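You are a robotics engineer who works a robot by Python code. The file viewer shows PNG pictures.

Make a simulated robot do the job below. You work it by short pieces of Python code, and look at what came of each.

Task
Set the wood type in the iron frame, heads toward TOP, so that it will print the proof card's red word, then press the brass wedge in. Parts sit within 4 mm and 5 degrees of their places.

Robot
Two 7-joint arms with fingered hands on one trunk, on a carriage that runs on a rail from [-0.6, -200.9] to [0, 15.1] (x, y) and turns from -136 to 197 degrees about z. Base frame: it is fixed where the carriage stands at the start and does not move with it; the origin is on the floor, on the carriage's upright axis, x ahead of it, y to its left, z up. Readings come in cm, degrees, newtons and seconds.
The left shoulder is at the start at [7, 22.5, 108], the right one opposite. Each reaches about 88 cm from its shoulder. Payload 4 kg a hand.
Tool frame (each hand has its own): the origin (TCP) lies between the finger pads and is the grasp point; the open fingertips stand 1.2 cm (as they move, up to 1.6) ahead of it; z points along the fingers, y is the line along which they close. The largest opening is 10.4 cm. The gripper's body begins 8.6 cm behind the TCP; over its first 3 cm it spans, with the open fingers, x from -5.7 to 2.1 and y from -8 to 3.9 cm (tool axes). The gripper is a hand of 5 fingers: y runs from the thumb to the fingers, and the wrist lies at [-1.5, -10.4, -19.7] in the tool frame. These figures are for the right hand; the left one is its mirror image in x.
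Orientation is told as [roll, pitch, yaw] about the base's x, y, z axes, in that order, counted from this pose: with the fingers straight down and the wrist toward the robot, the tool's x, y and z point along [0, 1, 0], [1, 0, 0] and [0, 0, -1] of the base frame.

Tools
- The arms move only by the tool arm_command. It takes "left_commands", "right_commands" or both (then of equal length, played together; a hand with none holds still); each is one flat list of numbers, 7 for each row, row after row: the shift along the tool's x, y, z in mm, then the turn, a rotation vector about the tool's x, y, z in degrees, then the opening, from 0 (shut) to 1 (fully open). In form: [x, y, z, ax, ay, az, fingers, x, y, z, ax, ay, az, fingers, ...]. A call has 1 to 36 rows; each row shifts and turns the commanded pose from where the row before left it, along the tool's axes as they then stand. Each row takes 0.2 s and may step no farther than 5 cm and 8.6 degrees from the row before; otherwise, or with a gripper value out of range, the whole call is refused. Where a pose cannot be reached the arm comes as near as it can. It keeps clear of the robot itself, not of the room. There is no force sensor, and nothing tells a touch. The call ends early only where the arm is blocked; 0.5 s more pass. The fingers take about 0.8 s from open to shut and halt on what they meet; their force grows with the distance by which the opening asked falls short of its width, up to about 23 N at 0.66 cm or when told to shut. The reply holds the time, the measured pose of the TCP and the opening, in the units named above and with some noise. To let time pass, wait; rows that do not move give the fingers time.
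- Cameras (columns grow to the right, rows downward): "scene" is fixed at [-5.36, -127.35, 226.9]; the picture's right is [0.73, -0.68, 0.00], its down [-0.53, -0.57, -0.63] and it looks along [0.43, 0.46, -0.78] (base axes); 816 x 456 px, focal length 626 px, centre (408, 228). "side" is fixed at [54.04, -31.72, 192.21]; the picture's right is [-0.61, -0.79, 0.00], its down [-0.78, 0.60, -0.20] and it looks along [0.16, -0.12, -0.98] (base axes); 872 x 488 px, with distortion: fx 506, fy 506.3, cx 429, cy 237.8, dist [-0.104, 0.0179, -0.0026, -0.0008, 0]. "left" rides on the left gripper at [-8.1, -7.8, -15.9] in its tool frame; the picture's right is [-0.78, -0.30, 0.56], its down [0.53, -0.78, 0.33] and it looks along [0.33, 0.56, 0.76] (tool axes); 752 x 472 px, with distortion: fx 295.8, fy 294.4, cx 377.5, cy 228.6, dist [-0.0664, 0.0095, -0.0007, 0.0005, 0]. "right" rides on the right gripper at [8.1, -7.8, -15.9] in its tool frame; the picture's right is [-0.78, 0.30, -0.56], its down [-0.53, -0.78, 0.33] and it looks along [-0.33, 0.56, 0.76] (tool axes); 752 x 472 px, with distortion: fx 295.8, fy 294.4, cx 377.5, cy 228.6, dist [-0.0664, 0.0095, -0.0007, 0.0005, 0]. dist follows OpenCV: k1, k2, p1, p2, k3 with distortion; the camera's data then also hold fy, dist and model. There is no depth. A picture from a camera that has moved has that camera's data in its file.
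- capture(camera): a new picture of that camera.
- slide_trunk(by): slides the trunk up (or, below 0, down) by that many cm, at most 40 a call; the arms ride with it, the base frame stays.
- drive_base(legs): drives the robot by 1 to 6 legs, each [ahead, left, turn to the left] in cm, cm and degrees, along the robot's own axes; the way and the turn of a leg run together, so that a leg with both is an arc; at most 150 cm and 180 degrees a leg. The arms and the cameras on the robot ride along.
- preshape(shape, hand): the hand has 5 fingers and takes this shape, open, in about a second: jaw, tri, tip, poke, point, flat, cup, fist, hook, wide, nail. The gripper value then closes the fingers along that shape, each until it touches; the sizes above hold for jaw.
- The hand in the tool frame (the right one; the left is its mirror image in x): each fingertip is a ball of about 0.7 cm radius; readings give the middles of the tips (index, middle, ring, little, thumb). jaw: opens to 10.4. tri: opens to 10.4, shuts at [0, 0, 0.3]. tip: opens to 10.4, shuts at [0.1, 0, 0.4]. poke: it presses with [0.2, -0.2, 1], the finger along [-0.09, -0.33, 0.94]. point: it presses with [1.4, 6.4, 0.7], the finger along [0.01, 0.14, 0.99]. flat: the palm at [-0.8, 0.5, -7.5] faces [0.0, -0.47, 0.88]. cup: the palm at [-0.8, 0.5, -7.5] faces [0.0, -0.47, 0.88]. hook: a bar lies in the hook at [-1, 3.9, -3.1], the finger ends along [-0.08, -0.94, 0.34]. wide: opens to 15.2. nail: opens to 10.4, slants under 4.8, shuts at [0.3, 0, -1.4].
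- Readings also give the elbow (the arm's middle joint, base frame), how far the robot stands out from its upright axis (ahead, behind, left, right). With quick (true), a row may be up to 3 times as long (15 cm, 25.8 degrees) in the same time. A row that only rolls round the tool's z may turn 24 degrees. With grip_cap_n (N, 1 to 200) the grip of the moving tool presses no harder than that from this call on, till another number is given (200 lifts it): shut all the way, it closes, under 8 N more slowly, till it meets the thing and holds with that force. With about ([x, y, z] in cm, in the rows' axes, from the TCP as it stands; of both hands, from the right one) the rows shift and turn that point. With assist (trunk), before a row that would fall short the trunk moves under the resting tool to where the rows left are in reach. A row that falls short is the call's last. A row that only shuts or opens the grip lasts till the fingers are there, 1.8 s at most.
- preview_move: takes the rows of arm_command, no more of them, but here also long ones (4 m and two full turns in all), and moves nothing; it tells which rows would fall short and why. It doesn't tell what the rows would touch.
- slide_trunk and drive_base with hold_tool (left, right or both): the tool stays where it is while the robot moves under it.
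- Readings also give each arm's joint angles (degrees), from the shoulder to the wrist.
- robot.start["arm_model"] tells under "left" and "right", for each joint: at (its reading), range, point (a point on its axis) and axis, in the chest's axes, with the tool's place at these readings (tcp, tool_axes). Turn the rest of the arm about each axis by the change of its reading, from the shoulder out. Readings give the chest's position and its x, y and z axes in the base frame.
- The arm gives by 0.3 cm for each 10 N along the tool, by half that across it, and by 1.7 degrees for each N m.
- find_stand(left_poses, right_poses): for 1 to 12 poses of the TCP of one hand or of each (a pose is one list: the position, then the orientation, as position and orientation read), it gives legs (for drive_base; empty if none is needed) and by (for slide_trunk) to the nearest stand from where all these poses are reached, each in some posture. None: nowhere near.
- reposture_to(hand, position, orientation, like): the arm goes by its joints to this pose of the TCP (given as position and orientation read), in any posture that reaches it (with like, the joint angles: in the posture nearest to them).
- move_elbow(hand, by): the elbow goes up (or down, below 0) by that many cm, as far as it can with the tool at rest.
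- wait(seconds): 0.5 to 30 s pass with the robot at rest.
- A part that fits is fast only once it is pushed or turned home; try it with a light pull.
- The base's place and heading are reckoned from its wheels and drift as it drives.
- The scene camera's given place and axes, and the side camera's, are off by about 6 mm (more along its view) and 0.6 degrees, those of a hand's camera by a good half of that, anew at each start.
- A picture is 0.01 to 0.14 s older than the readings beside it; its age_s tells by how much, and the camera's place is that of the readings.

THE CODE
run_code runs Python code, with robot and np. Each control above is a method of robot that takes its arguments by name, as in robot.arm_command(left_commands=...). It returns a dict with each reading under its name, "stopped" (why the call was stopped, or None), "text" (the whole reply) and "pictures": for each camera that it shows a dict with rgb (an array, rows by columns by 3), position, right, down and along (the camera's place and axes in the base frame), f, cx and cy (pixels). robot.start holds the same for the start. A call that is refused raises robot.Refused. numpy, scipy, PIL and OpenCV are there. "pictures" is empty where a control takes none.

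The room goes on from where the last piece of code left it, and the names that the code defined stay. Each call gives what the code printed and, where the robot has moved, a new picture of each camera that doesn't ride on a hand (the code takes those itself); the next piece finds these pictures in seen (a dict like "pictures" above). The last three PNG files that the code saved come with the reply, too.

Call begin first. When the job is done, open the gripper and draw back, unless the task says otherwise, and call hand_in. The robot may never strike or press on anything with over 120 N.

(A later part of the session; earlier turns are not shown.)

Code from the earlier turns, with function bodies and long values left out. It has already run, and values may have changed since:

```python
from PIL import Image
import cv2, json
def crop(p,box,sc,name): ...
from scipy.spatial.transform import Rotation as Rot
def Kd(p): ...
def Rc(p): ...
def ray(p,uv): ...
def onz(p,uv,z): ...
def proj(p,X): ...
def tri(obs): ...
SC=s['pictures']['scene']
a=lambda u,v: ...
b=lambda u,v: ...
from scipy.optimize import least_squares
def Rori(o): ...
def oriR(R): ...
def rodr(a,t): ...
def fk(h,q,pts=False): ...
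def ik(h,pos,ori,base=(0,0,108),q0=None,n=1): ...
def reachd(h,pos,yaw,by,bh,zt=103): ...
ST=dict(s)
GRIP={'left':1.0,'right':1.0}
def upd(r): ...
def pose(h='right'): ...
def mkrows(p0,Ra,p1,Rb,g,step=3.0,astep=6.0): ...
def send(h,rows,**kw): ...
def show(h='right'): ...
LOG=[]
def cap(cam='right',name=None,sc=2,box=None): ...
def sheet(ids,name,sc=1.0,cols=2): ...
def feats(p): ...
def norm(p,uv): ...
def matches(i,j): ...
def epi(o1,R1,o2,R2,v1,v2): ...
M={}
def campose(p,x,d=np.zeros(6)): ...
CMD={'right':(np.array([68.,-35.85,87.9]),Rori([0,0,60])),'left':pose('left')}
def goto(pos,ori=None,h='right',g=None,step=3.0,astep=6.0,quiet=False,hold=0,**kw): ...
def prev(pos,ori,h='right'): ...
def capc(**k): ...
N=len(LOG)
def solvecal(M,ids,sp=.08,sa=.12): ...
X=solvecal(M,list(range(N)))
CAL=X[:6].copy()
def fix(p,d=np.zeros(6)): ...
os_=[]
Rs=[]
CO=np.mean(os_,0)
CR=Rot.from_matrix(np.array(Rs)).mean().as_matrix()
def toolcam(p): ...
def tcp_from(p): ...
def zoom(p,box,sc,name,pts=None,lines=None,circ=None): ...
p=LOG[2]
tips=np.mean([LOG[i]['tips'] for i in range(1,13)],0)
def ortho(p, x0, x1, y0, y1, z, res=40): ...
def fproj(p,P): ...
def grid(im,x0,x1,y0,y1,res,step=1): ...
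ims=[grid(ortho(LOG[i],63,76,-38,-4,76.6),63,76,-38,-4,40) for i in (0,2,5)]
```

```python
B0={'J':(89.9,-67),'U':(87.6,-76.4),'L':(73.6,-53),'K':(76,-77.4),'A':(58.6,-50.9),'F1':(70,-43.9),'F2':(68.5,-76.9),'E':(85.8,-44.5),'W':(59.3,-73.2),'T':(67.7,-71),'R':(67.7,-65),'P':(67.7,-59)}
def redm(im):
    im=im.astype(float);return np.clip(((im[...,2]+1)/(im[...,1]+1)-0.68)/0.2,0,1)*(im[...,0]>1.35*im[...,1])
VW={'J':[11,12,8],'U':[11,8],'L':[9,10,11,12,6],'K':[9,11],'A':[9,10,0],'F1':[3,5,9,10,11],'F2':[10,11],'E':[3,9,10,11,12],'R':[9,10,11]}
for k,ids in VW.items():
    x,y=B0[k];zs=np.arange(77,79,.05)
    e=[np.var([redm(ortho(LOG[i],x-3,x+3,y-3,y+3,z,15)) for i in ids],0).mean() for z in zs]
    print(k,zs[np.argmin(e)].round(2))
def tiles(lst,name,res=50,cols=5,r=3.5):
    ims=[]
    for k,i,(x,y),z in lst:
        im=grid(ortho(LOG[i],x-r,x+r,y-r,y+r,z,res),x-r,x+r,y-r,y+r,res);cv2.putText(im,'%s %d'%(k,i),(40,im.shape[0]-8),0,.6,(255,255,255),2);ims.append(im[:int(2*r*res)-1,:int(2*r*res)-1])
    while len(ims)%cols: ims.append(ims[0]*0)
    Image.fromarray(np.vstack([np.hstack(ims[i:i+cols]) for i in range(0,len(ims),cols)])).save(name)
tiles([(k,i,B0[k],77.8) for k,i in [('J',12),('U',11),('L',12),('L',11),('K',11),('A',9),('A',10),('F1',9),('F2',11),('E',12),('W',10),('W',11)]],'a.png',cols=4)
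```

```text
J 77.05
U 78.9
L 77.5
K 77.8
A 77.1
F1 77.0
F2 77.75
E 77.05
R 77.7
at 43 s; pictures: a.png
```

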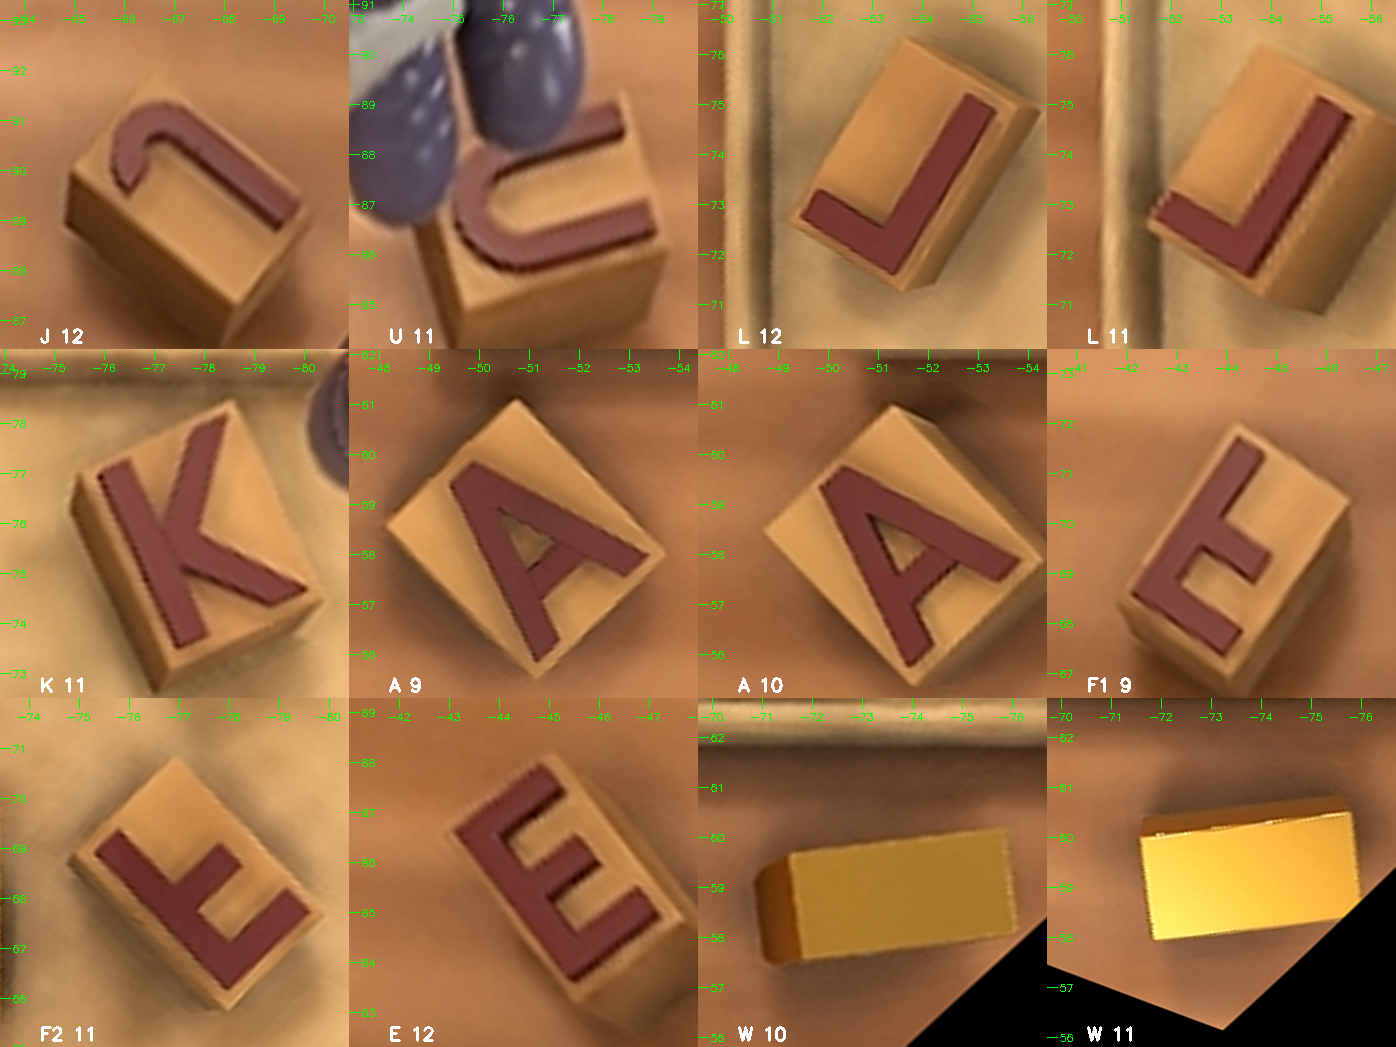

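```python
def zsheet(lst,name,half=40,sc=6,cols=3):
    ims=[]
    for it in lst:
        i,P=it[:2];lines=it[2] if len(it)>2 else None
        p=LOG[i] if isinstance(i,int) else i
        u,v=np.round(fproj(p,np.array(P,float))[0]).astype(int)
        u=int(np.clip(u,half,p['rgb'].shape[1]-half));v=int(np.clip(v,half,p['rgb'].shape[0]-half))
        im=zoom(p,(u-half,v-half,u+half,v+half),sc,None,lines=[fproj(p,l) for l in lines] if lines else None)
        cv2.putText(im,'%s (%d,%d)'%(p.get('id'),u-half,v-half),(5,15),0,.5,(255,255,255),1);ims.append(im)
    while len(ims)%cols: ims.append(ims[0]*0)
    Image.fromarray(np.vstack([np.hstack(ims[i:i+cols]) for i in range(0,len(ims),cols)])).save(name)
zsheet([(9,[70,-44,76.3]),(10,[70,-44,76.3]),(11,[70,-44,76.3]),(5,[70,-44,76.3]),(3,[70,-44,76.3]),(6,[70,-44,76.3]),(10,[59,-73.8,76.5]),(11,[59,-73.8,76.5]),(12,[90,-67,76.3])],'a.png',half=42,sc=6)
```

```text
at 43 s; pictures: a.png
```

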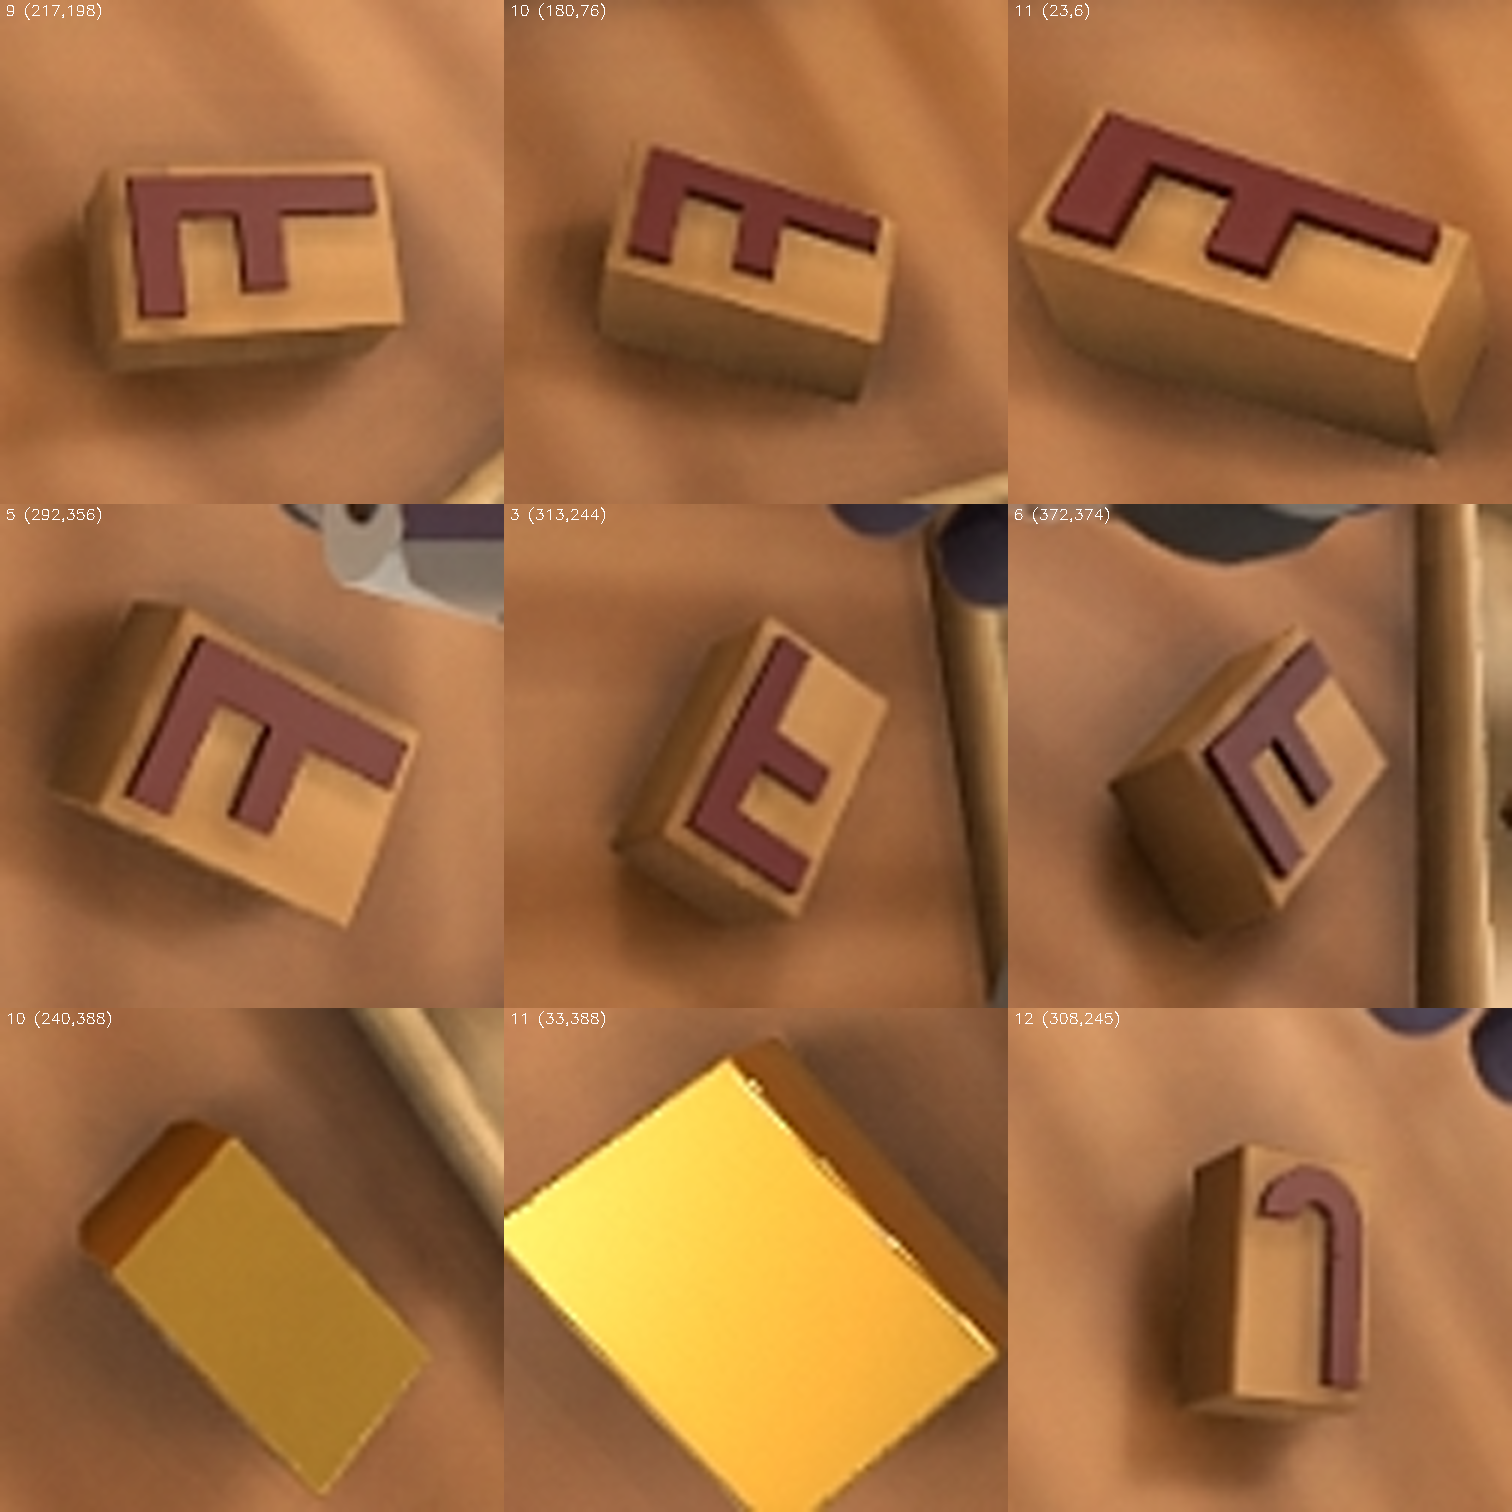

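```python
off={9:(217,198),10:(180,76),11:(23,6),5:(292,356),3:(313,244),6:(372,374)}
def px(o,u,v,sc=6,T=504): return (o[0]+((u%T)+.5)/sc-.5,o[1]+((v%T)+.5)/sc-.5)
C={'a':{9:(110,168),5:(187,608),3:(664,829),6:(1184,748)},'b':{9:(382,164),10:(895,217),11:(1468,233),5:(419,731),3:(769,617),6:(1297,627)},
'c':{9:(403,323),10:(876,343),11:(1415,360),5:(346,927),3:(888,703),6:(1388,761)},'d':{9:(124,339),10:(606,268),11:(1020,236),5:(100,808),3:(799,914),6:(1278,907)},
'ab':{5:(137,603),3:(613,847),6:(1111,784)},'cb':{10:(856,401),11:(1435,451)},'db':{5:(52,790),6:(1198,940)}}
Q={}
for k,o in C.items():
    Q[k],e=tri([(LOG[i],px(off[i],*uv)) for i,uv in o.items()]);print(k,Q[k],e)
print([np.linalg.norm(Q[a]-Q[b]).round(2) for a,b in('ab','bc','cd','da')])
for u1,u2 in [((234,1138),(729,1058)),((430,1357),(997,1353)),((114,1272),(504,1228))]:
    print(tri([(LOG[10],px((240,388),*u1)),(LOG[11],px((33,388),*u2))]))
```

```text
a [ 68.84 -41.63  76.89] [0.02, 0.05, 0.02, 0.01]
b [ 72.52 -44.12  76.84] [0.03, 0.09, 0.12, 0.04, 0.06, 0.07]
c [ 70.93 -46.49  76.84] [0.04, 0.1, 0.15, 0.05, 0.06, 0.07]
d [ 67.28 -44.01  76.82] [0.06, 0.1, 0.15, 0.05, 0.08, 0.04]
ab [ 68.81 -41.61  75.  ] [0.02, 0.01, 0.02]
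cb [ 71.13 -46.16  74.43] [0.02, 0.02]
db [ 67.26 -43.98  74.88] [0.05, 0.05]
[np.float64(4.45), np.float64(2.86), np.float64(4.41), np.float64(2.84)]
(array([ 59.83, -71.64,  77.29]), [0.11, 0.11])
(array([ 60.34, -75.91,  77.43]), [0.15, 0.15])
(array([ 57.74, -71.97,  77.06]), [0.13, 0.13])
at 43 s; pictures: none, as the robot has not moved
```

```python
from scipy.ndimage import map_coordinates, gaussian_filter
LEN=4.4;HB=1.9;REL=0.2
def boxedges(w,l,h,camloc,top_only=False):
    # returns visible edges (A,B) in block frame (z down, origin on the top face)
    sx,sy=w/2,l/2
    vis={('x',1):camloc[0]>sx,('x',-1):camloc[0]<-sx,('y',1):camloc[1]>sy,('y',-1):camloc[1]<-sy}
    E=[]
    for s_ in(1,-1):
        E.append(('tx%+d'%s_,[s_*sx,-sy,0],[s_*sx,sy,0]));E.append(('ty%+d'%s_,[-sx,s_*sy,0],[sx,s_*sy,0]))
        if not top_only:
            if vis['x',s_]:E.append(('bx%+d'%s_,[s_*sx,-sy,h],[s_*sx,sy,h]))
            if vis['y',s_]:E.append(('by%+d'%s_,[-sx,s_*sy,h],[sx,s_*sy,h]))
    if not top_only:
      for a_ in(1,-1):
        for b_ in(1,-1):
            if vis['x',a_] or vis['y',b_]:E.append(('v%+d%+d'%(a_,b_),[a_*sx,b_*sy,0],[a_*sx,b_*sy,h]))
    return [(n,np.array(A,float),np.array(B,float)) for n,A,B in E]
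def prof(p,uv,n,ts):
    if 'fl' not in p: p['fl']=gaussian_filter(p['rgb'].astype(float),(.5,.5,0))
    U=uv[:,None,:]+ts[None,:,None]*n[:,None,:]
    return np.stack([map_coordinates(p['fl'][...,c],[U[...,1],U[...,0]],order=1,mode='nearest') for c in range(3)],-1)
def woodlike(c): return (c[...,2]/(c[...,1]+1)<0.72)
def findedges(p,uv,n,rad,red_skip=True,thr=4):
    ts=np.arange(-rad-1.5,rad+1.51,.25);P=prof(p,uv,n,ts)
    G=np.linalg.norm(P[:,4:]-P[:,:-4],axis=2);t=ts[2:-2]
    isred=(P[...,2]/(P[...,1]+1)>0.70)&(P[...,0]>1.5*P[...,1])
    out=np.full(len(uv),np.nan)
    for i in range(len(uv)):
        g=G[i];c=[j for j in range(1,len(g)-1) if g[j]>=g[j-1] and g[j]>g[j+1] and g[j]>thr and abs(t[j])<=rad]
        if red_skip: c=[j for j in c if not isred[i,max(0,j+2-6):j+2+7].any()]
        if not c: continue
        j=max(c,key=lambda j:g[j]*np.exp(-t[j]**2/(2*rad**2)))
        ww=np.clip(g[max(0,j-4):j+5]-0.6*g[j],0,None);out[i]=(ww*t[max(0,j-4):j+5]).sum()/ww.sum()
    return out
def okpix(p,uv):
    u=np.round(uv).astype(int);H,W=p['rgb'].shape[:2]
    ins=(u[:,0]>3)&(u[:,0]<W-4)&(u[:,1]>3)&(u[:,1]<H-4)
    if 'mask' in p: ins&=p['mask'][np.clip(u[:,1],0,H-1),np.clip(u[:,0],0,W-1)]>0
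    return ins
def fitbox(views,b,free=('x','y','yaw','w'),rads=(5,3,2,1.5),top_only=True,verbose=True):
    b=dict(b)
    for rad in rads:
        obs=[]
        R=Rori([0,0,b['yaw']]);t=np.array([b['x'],b['y'],b['z']])
        for p in views:
            for nm,A,B in boxedges(b['w'],b['l'],b['h'],R.T@(p['position']-t),top_only):
                ss=np.linspace(.1,.9,max(4,int(np.linalg.norm(A-B)*4)));Pm=A+ss[:,None]*(B-A)
                uv=fproj(p,Pm@R.T+t);d=uv[-1]-uv[0];d/=np.linalg.norm(d);n=np.tile([-d[1],d[0]],(len(uv),1))
                e=findedges(p,uv,n,rad);ok=~np.isnan(e)&okpix(p,uv)
                if ok.any():obs.append((p,Pm[ok]/[b['w'],b['l'],b['h']],uv[ok]+n[ok]*e[ok,None],n[ok]))
        def f(x):
            c=dict(b);c.update(zip(free,x));R=Rori([0,0,c['yaw']]);t=np.array([c['x'],c['y'],c['z']])
            return np.concatenate([((fproj(p,(Pm*[c['w'],c['l'],c['h']])@R.T+t)-uv)*n).sum(1) for p,Pm,uv,n in obs]+[0.05*(x-[b[k] for k in free])])
        r=least_squares(f,[b[k] for k in free],loss='cauchy',f_scale=max(.4,rad/5));b.update(zip(free,r.x))
    if verbose:print({k:round(float(v),2) for k,v in b.items()},'n',len(r.fun),'med',np.median(np.abs(r.fun)).round(2))
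    return b
def blines(p,b,R=None,t=None):
    if R is None: R=Rori([0,0,b['yaw']]);t=np.array([b['x'],b['y'],b['z']])
    return [np.array([A,B])@R.T+t for n,A,B in boxedges(b['w'],b['l'],b['h'],R.T@(p['position']-t))]
def initb(i,xy,z,yaw,w,z0=77.8,l=LEN,h=HB):
    o=LOG[i]['position'];P=np.array([*xy,z0]);P=o+(P-o)*(z-o[2])/(z0-o[2]);return dict(x=P[0],y=P[1],z=z,yaw=yaw,w=w,l=l,h=h)
BL={'J':initb(12,(89.6,-67.35),76.85,52,2.5),'U':initb(11,(87.2,-76.9),76.85,104,3.3),'L':initb(12,(73.75,-53.65),77.5,148,2.75),'K':initb(11,(75.8,-77.9),77.5,25,3.45),
'A':initb(9,(58.35,-50.95),76.85,-134,3.95),'F1':initb(9,(69.5,-44.1),76.85,-34,2.85),'F2':initb(11,(68.25,-77.4),77.5,46,2.85),'E':initb(12,(85.7,-45.3),76.85,37,2.85),'W':initb(10,(58.85,-73.8),77.3,97,2.15,l=4.4,h=2.4)}
VW={'J':[12,11],'U':[11],'L':[12,11,10],'K':[11],'A':[9,10],'F1':[9,3,5,10],'F2':[11],'E':[12,3,9,11],'W':[10,11]}
for k in BL:
    print(k,end=' ');BL[k]=fitbox([LOG[i] for i in VW[k]],BL[k],free=('x','y','yaw','w')+(('l',) if k!='U' else ())+(('z',) if len(VW[k])>1 else ()))
zsheet([(VW[k][0],[b['x'],b['y'],b['z']-.5],blines(LOG[VW[k][0]],b)) for k,b in BL.items()],'a.png',half=50,sc=5)
```

```text
J {'x': 90.12, 'y': -67.51, 'z': 76.82, 'yaw': 50.02, 'w': 2.47, 'l': 4.38, 'h': 1.9} n 94 med 0.15
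U {'x': 87.97, 'y': -76.91, 'z': 76.85, 'yaw': 105.99, 'w': 3.68, 'l': 4.4, 'h': 1.9} n 58 med 0.16
L {'x': 73.81, 'y': -53.44, 'z': 77.31, 'yaw': 148.4, 'w': 2.8, 'l': 4.48, 'h': 1.9} n 169 med 0.18
K {'x': 75.9, 'y': -78.0, 'z': 77.5, 'yaw': 25.28, 'w': 3.45, 'l': 4.44, 'h': 1.9} n 65 med 0.08
A {'x': 58.28, 'y': -51.08, 'z': 76.79, 'yaw': -135.83, 'w': 3.78, 'l': 4.51, 'h': 1.9} n 138 med 0.11
F1 {'x': 69.85, 'y': -44.03, 'z': 76.88, 'yaw': -33.68, 'w': 2.86, 'l': 4.47, 'h': 1.9} n 213 med 0.19
F2 {'x': 68.33, 'y': -77.47, 'z': 77.5, 'yaw': 44.05, 'w': 2.86, 'l': 4.43, 'h': 1.9} n 61 med 0.09
E {'x': 86.16, 'y': -44.67, 'z': 76.83, 'yaw': 38.11, 'w': 2.86, 'l': 4.49, 'h': 1.9} n 201 med 0.27
W {'x': 59.02, 'y': -74.25, 'z': 76.68, 'yaw': 96.84, 'w': 2.21, 'l': 4.53, 'h': 2.4} n 93 med 0.23
at 43 s; pictures: a.png
```

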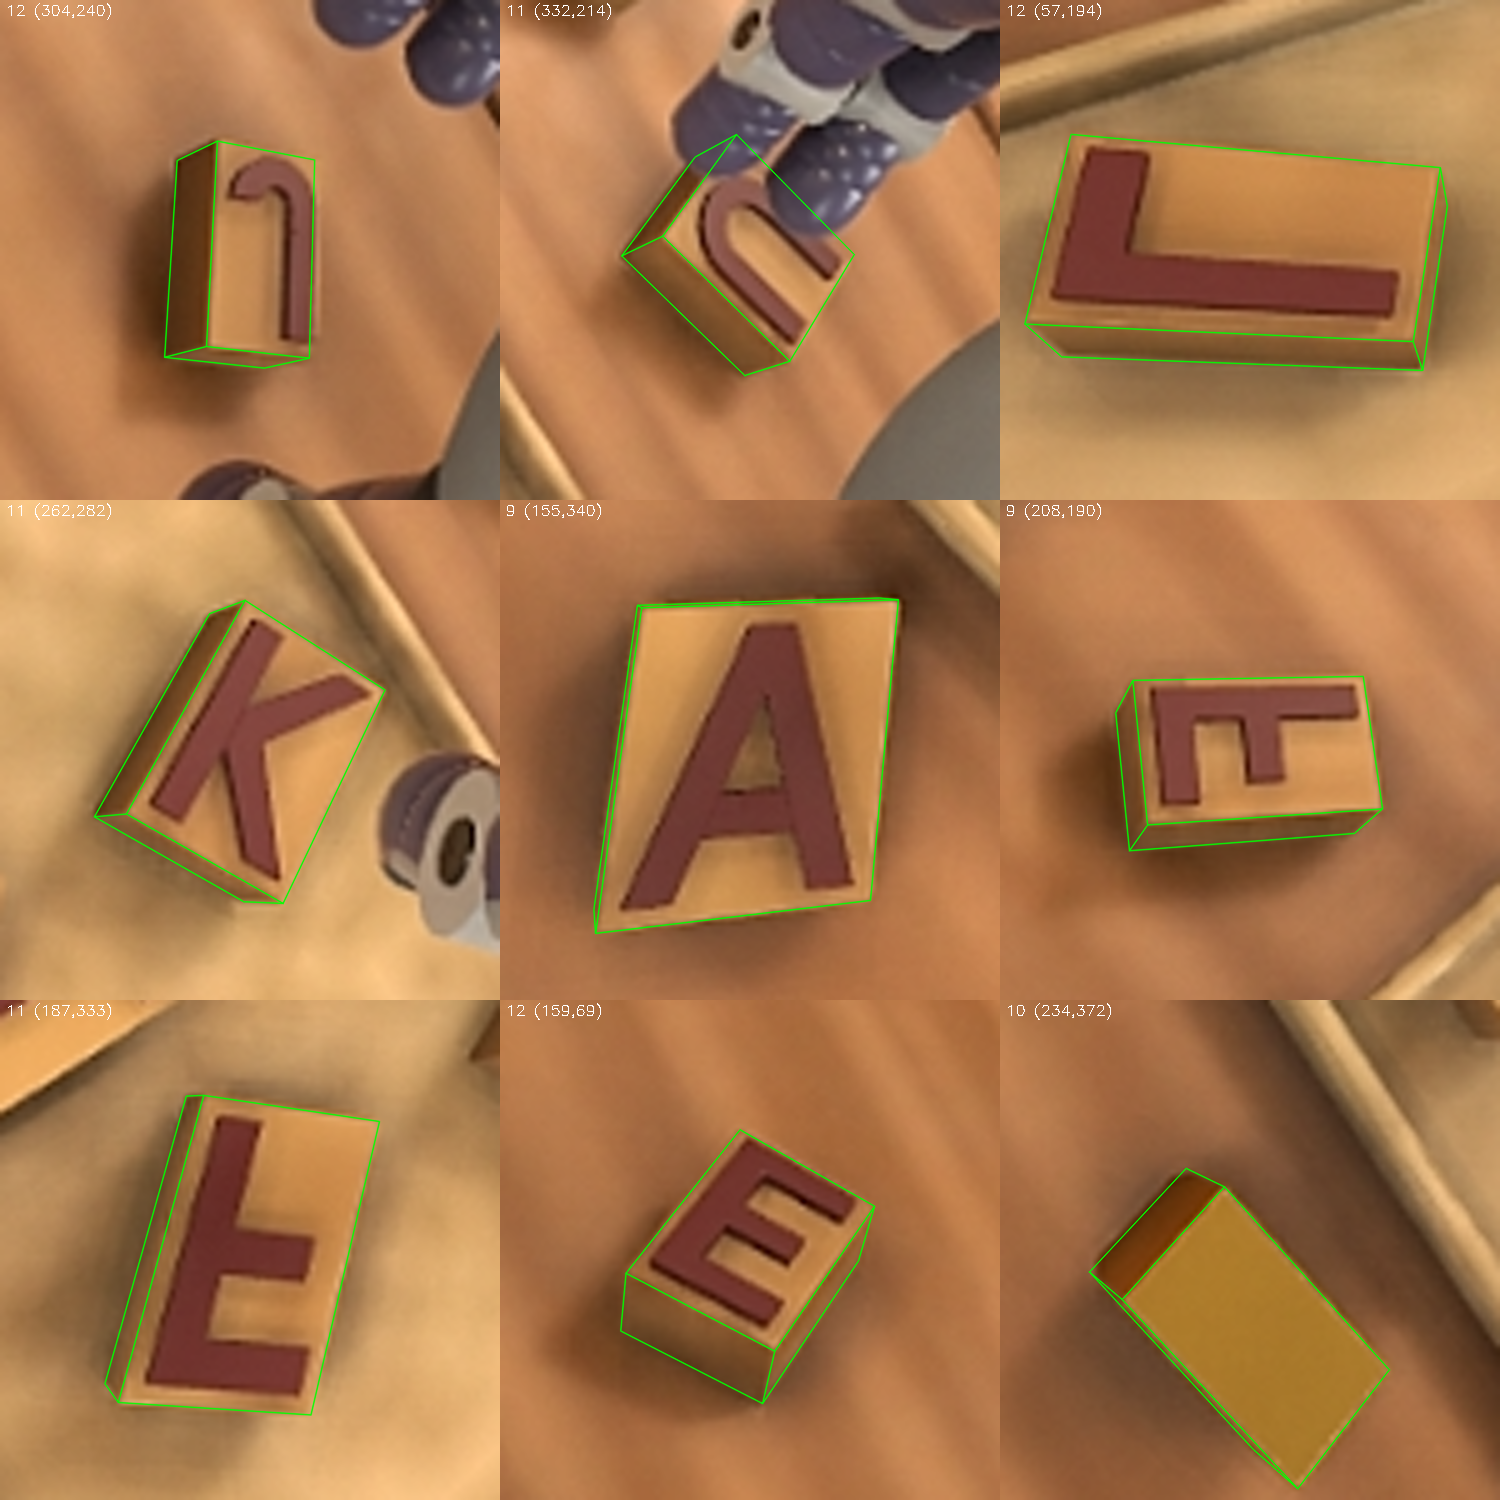

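```python
def grip(g,n=3,**kw):
    GRIP['right']=g;r=send('right',[[0,0,0,0,0,0,g]]*n,**kw)
    print('grip',g,'open',ST['right_opening'],np.array(ST['right_fingertips'])[[0,1,4]].tolist(),ST['right_position']);return r
for g in(.5,.42,.35,.25,.5): grip(g)
for k,P,y in [('Jw',[90.1,-67.5,76.4],-40),('J',[90.1,-67.5,77],50),('Uw',[88,-76.9,76.4],16),('L',[73.8,-53.4,77.5],148),('Lw',[73.8,-53.4,77],58),('K',[75.9,-78,77.5],25),('F2',[68.3,-77.5,77.5],44),('E',[86.2,-44.7,77],38),('F1',[69.9,-44,77],-34),('Aw',[58.3,-51,76.4],-46),('W',[59,-74,77],97),('f',[70.8,-8.5,77.5],0),('st',[79,-42,76.4],-40)]:
    p0,Ra=CMD['right']
    rows=mkrows(p0,Ra,np.array(P,float),Rori([0,0,y]),.5,4.5,8)
    print(k,robot.preview_move(right_commands=[float(x) for row in rows[:36] for x in row])['text'].split('right fingertips')[0])
```

```text
grip 0.5 open 5.07 [[0.86, 3.26, 0.38], [-0.83, 3.32, 0.45], [0.04, -3.45, 0.32]] [84.08, -66.08, 88.79]
grip 0.42 open 4.1 [[0.96, 2.74, 0.37], [-0.97, 2.88, 0.43], [0.01, -2.83, 0.28]] [84.08, -66.08, 88.79]
grip 0.35 open 3.59 [[0.89, 2.49, 0.35], [-0.92, 2.47, 0.47], [-0.07, -2.57, 0.21]] [84.08, -66.08, 88.8]
grip 0.25 open 2.47 [[0.88, 2.02, 0.42], [-0.92, 1.96, 0.38], [0.04, -1.97, 0.27]] [84.08, -66.08, 88.8]
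grip 0.5 open 5.02 [[0.87, 3.23, 0.35], [-0.87, 3.3, 0.45], [-0.03, -3.39, 0.29]] [84.08, -66.08, 88.79]
Jw every row is in reach

J right hand would fall short: row 4 (row 4: the arm is stretched; short by 1.0 cm and 1.0 degrees; the last pose is in reach with the trunk moved by -10.0 cm; with assist the robot looks for a place from which the rows are in reach)

Uw every row is in reach

L every row is in reach

Lw every row is in reach

K every row is in reach

F2 every row is in reach

E every row is in reach

F1 every row is in reach

Aw every row is in reach

W every row is in reach

f every row is in reach

st every row is in reach
at 49 s; pictures: scene, side
```

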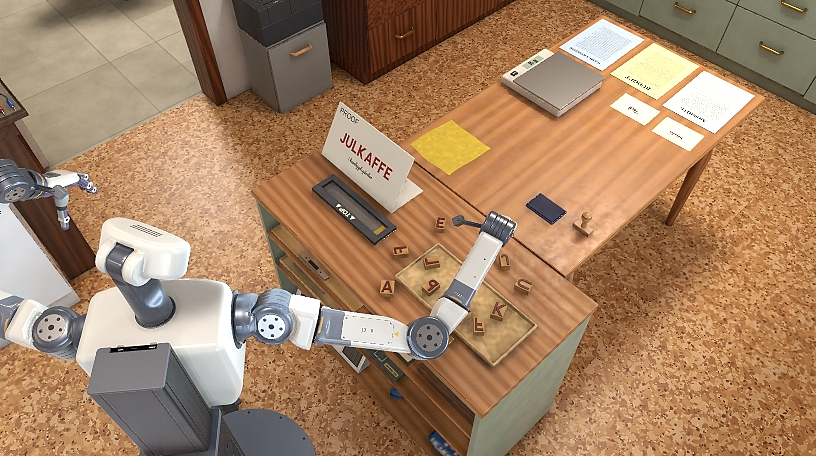

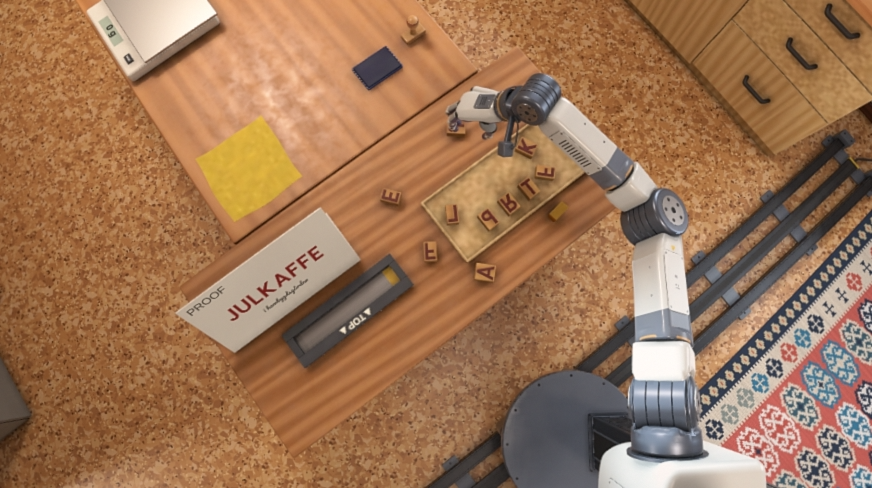

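```python
def capf(**k):
    p=fix(cap(**k));p['cmd']=CMD['right'];p['t'],p['R']=tcp_from(p);return p
def err(p,pos,ori): return p['t']-np.array(pos), np.degrees(Rot.from_matrix(p['R']@Rori(ori).T).as_rotvec())
def servo(pos,ori,it=3,tol=.05,atol=.25,step=1.0):
    # bring the measured TCP to the pose
    pos=np.array(pos,float)
    for i in range(it+1):
        p=capf();e,a=err(p,pos,ori)
        if i==it or (np.abs(e).max()<tol and np.abs(a).max()<atol):break
        c,Rcm=CMD['right'];goto(c-e,oriR(Rot.from_rotvec(-np.radians(a)).as_matrix()@Rcm),quiet=True,hold=2,step=step)
    print('servo',i,e,a);return p
b=BL['J']
goto([b['x'],b['y'],88],[0,0,-40],g=.42)
goto([b['x'],b['y'],81],hold=2)
p=capf(name='a.png');print(err(p,[b['x'],b['y'],81],[0,0,-40]))
b=BL['J']=fitbox([p],b,free=('x','y','yaw'))
zsheet([(p,[b['x'],b['y'],b['z']],blines(p,b))],'b.png',half=80,sc=5,cols=1)
```

```text
right [90.08, -67.58, 87.7] [0.2, 0.1, -40.1] open 4.26 q [-44.1, 94.9, 36.5, 58.3, 62.4, -70.8, 71.4] el [51.57, -73.06, 109.85]
right [90.05, -67.46, 80.68] [0.2, 0.1, -40.1] open 4.25 q [-56.0, 98.4, 29.7, 56.5, 71.0, -57.9, 79.1] el [52.16, -71.36, 110.34]
(array([-0.04,  0.2 , -0.34]), array([ 0.19,  0.09, -0.14]))
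{'x': 89.84, 'y': -67.53, 'z': 76.82, 'yaw': 42.9, 'w': 2.47, 'l': 4.38, 'h': 1.9} n 9 med 0.11
at 54 s; pictures: scene, side, a.png, b.png
```

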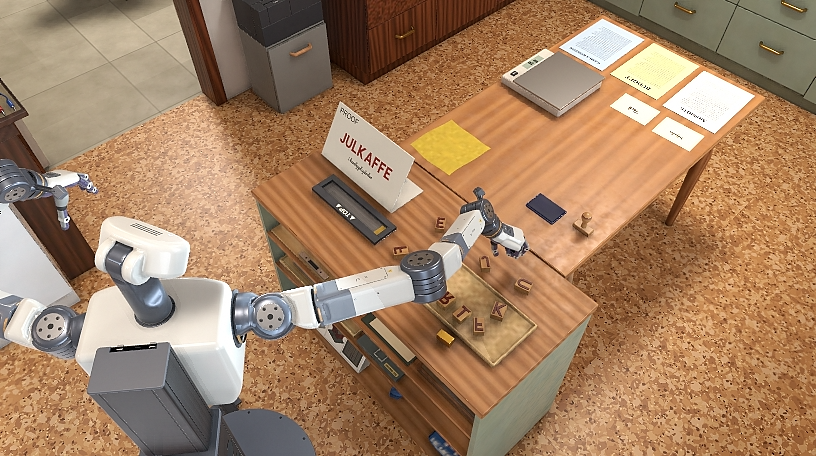

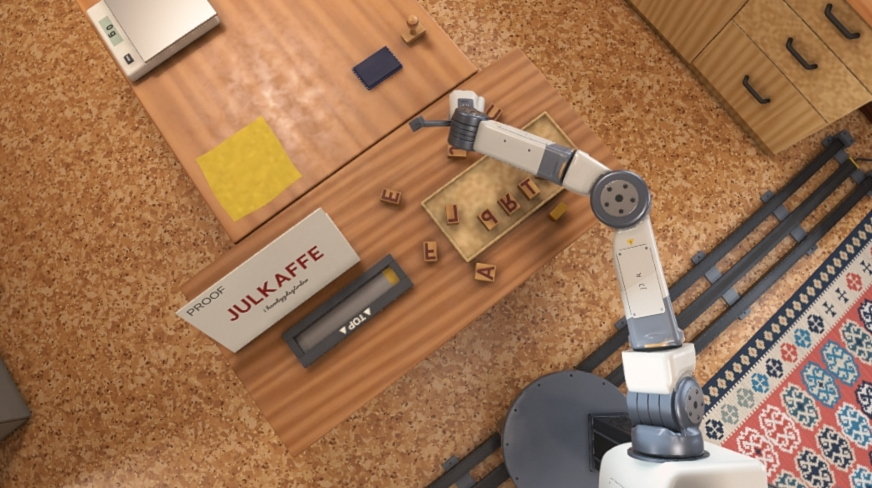

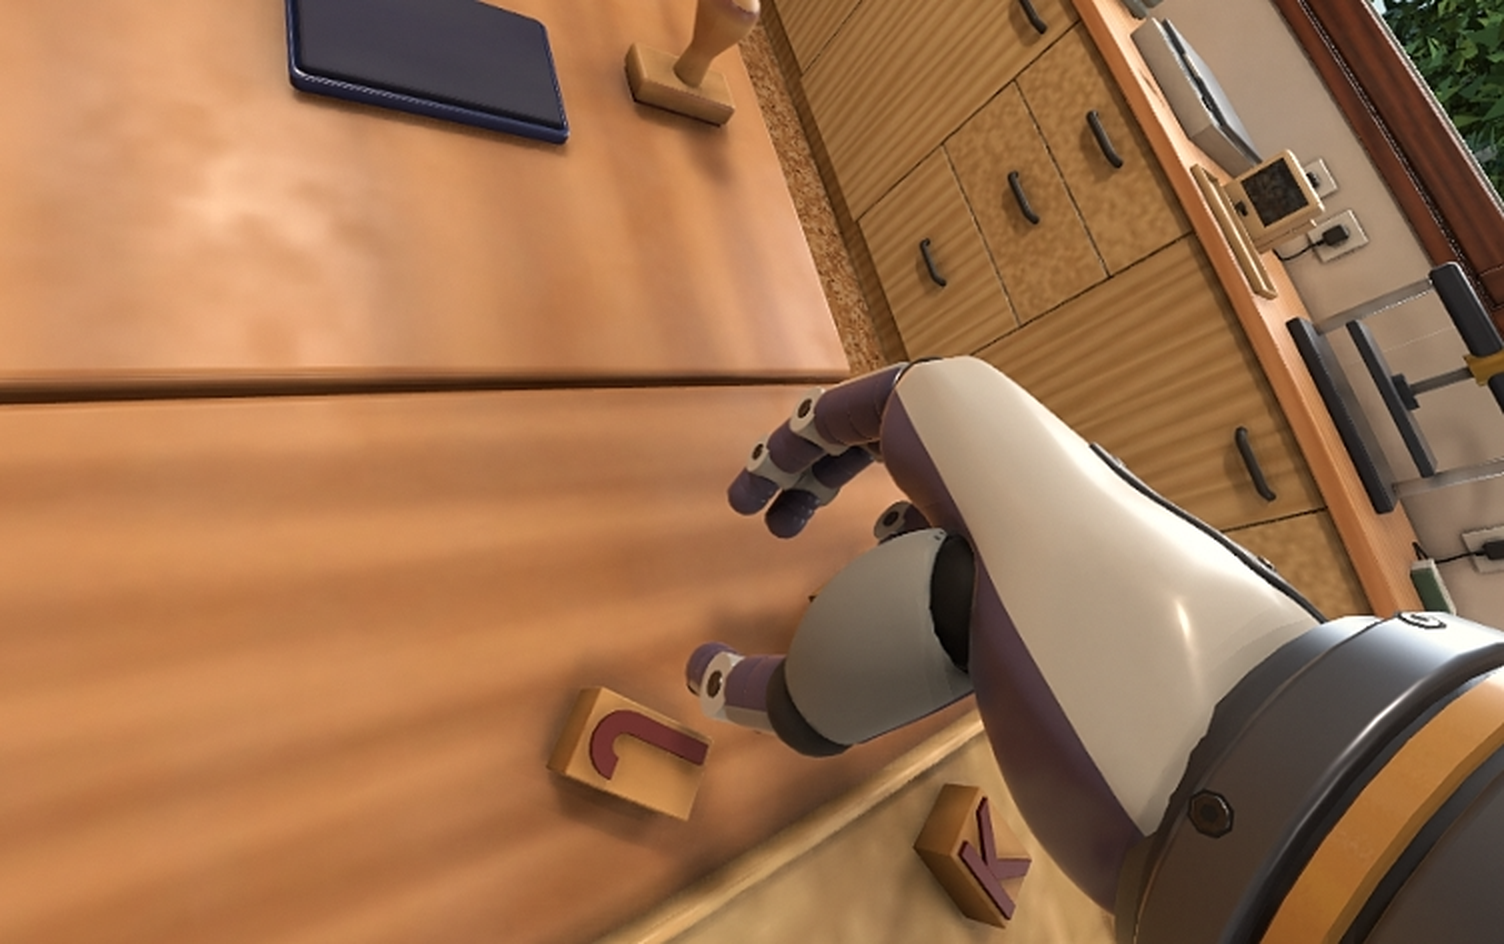

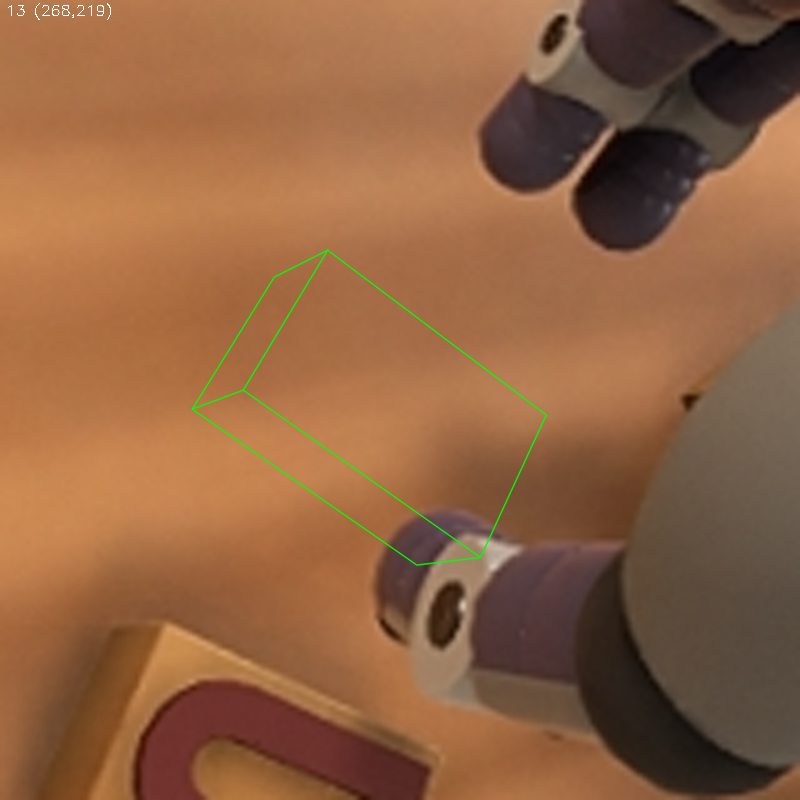

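```python
print(onz(p,(640/2,755/2),76.85))
c=onz(p,(640/2,755/2),76.85)
b=dict(BL['J']);b.update(x=c[0],y=c[1],yaw=50)
b=fitbox([p],b,free=('x','y','yaw'),rads=(8,5,3,2,1.5))
goto([88,-66,86],hold=2)
p2=capf()
b2=fitbox([p2],b,free=('x','y','yaw'))
zsheet([(q,[b['x'],b['y'],b['z']],blines(q,b2)) for q in(p,p2)],'b.png',half=70,sc=5,cols=2)
sc_=robot.capture(camera='scene')['pictures']['scene']
d=np.abs(sc_['rgb'].astype(int)-SC['rgb']).sum(2).clip(0,255).astype(np.uint8)
Image.fromarray(d).resize((1632,912)).save('a.png')
```

```text
[ 85.53 -64.05  76.85]
{'x': 85.45, 'y': -64.09, 'z': 76.82, 'yaw': 50.54, 'w': 2.47, 'l': 4.38, 'h': 1.9} n 39 med 0.13
right [88.15, -65.78, 85.8] [0.1, 0.1, -39.9] open 4.25 q [-40.6, 91.2, 33.9, 66.5, 57.5, -73.2, 77.1] el [50.24, -74.55, 108.33]
{'x': 85.43, 'y': -64.16, 'z': 76.82, 'yaw': 49.68, 'w': 2.47, 'l': 4.38, 'h': 1.9} n 53 med 0.2
at 54 s; pictures: scene, side, b.png, a.png
```

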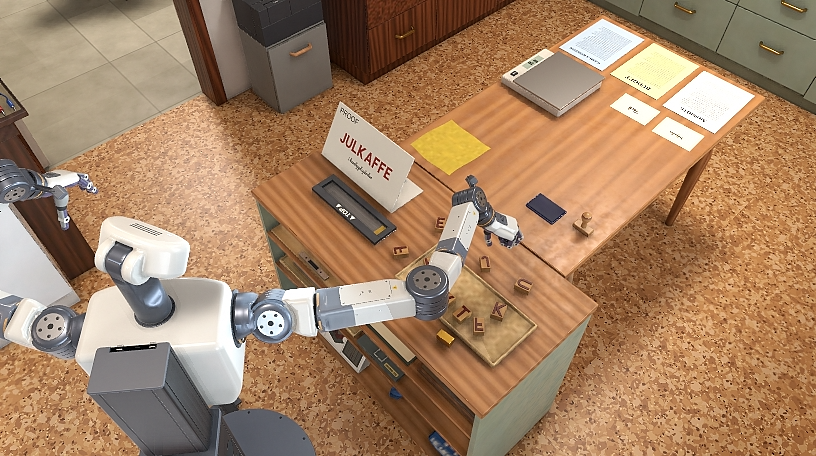

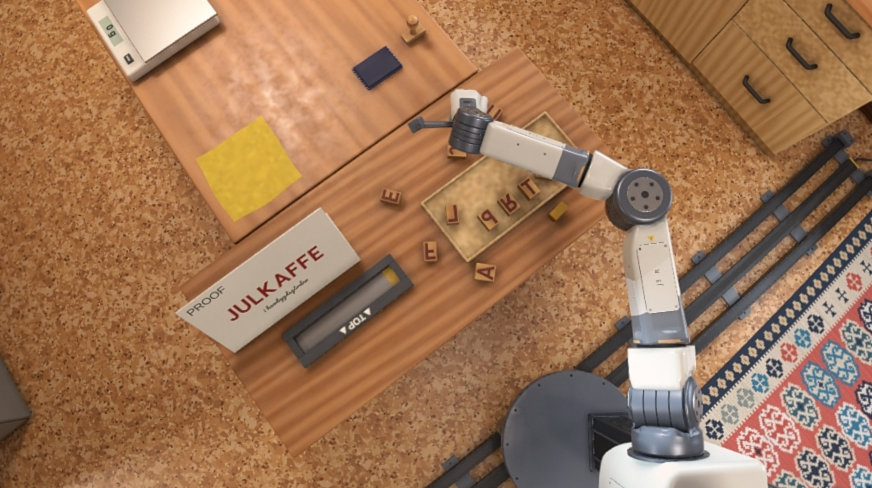

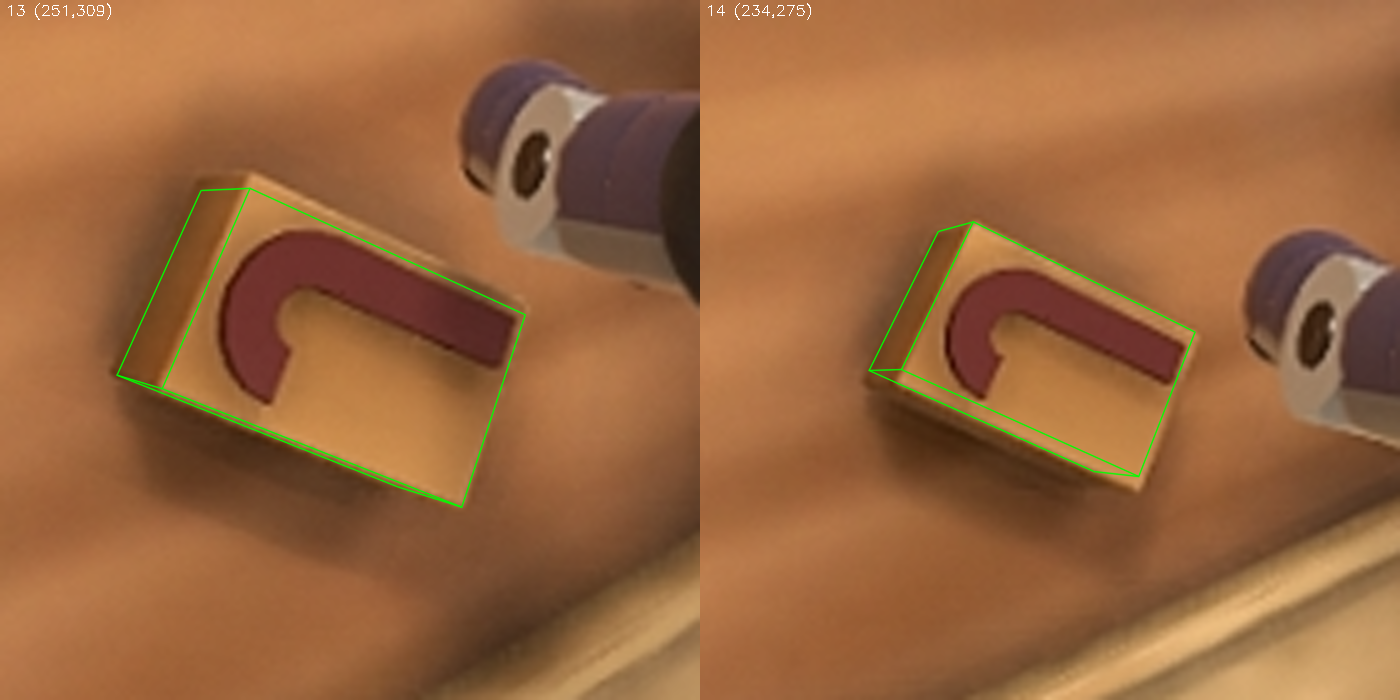

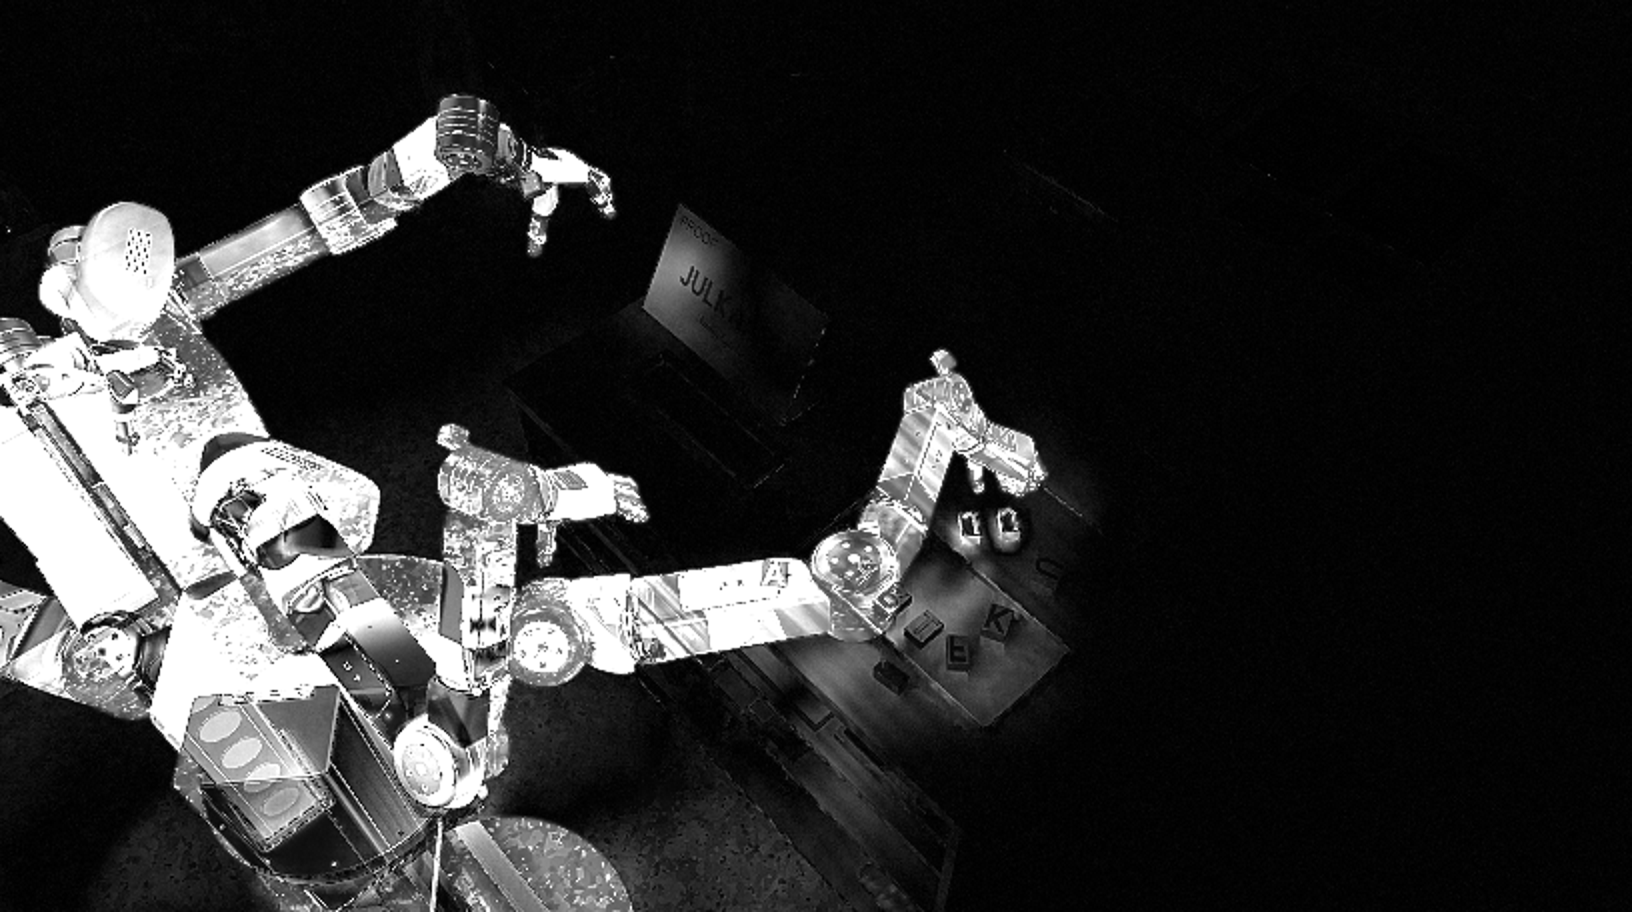

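```python
b['w']=2.7
b=BL['J']=fitbox([p,p2],b,free=('x','y','yaw','w','l','z'),rads=(3,2,1.5))
print(prev([b['x'],b['y'],77],[0,0,b['yaw']]))
goto([b['x'],b['y'],85],[0,0,b['yaw']],g=.56)
goto([b['x'],b['y'],80.5],hold=2)
p3=servo([b['x'],b['y'],80.3],[0,0,b['yaw']])
b3=fitbox([p3],b,free=('x','y','yaw'),rads=(3,2,1.5))
zsheet([(q,[b['x'],b['y'],b['z']],blines(q,b)) for q in(p,p2,p3)],'b.png',half=60,sc=4,cols=3)
```

```text
{'x': 85.07, 'y': -64.98, 'z': 74.63, 'yaw': 49.77, 'w': 2.94, 'l': 4.81, 'h': 1.9} n 119 med 0.13
every row is in reach
right [85.18, -64.93, 84.67] [0.3, -0.1, 50.0] open 5.78 q [-20.9, 76.3, 40.3, 54.2, 93.9, -69.8, -44.5] el [47.79, -76.88, 101.21]
right [85.14, -65.01, 80.18] [0.2, -0.1, 49.9] open 5.78 q [-19.2, 74.7, 32.7, 52.4, 97.4, -64.4, -47.6] el [47.59, -76.73, 99.88]
servo 3 [-0.05 -0.11 -0.07] [-0.12  0.05 -0.16]
{'x': 85.04, 'y': -65.0, 'z': 74.63, 'yaw': 49.21, 'w': 2.94, 'l': 4.81, 'h': 1.9} n 34 med 0.19
at 61 s; pictures: scene, side, b.png
```

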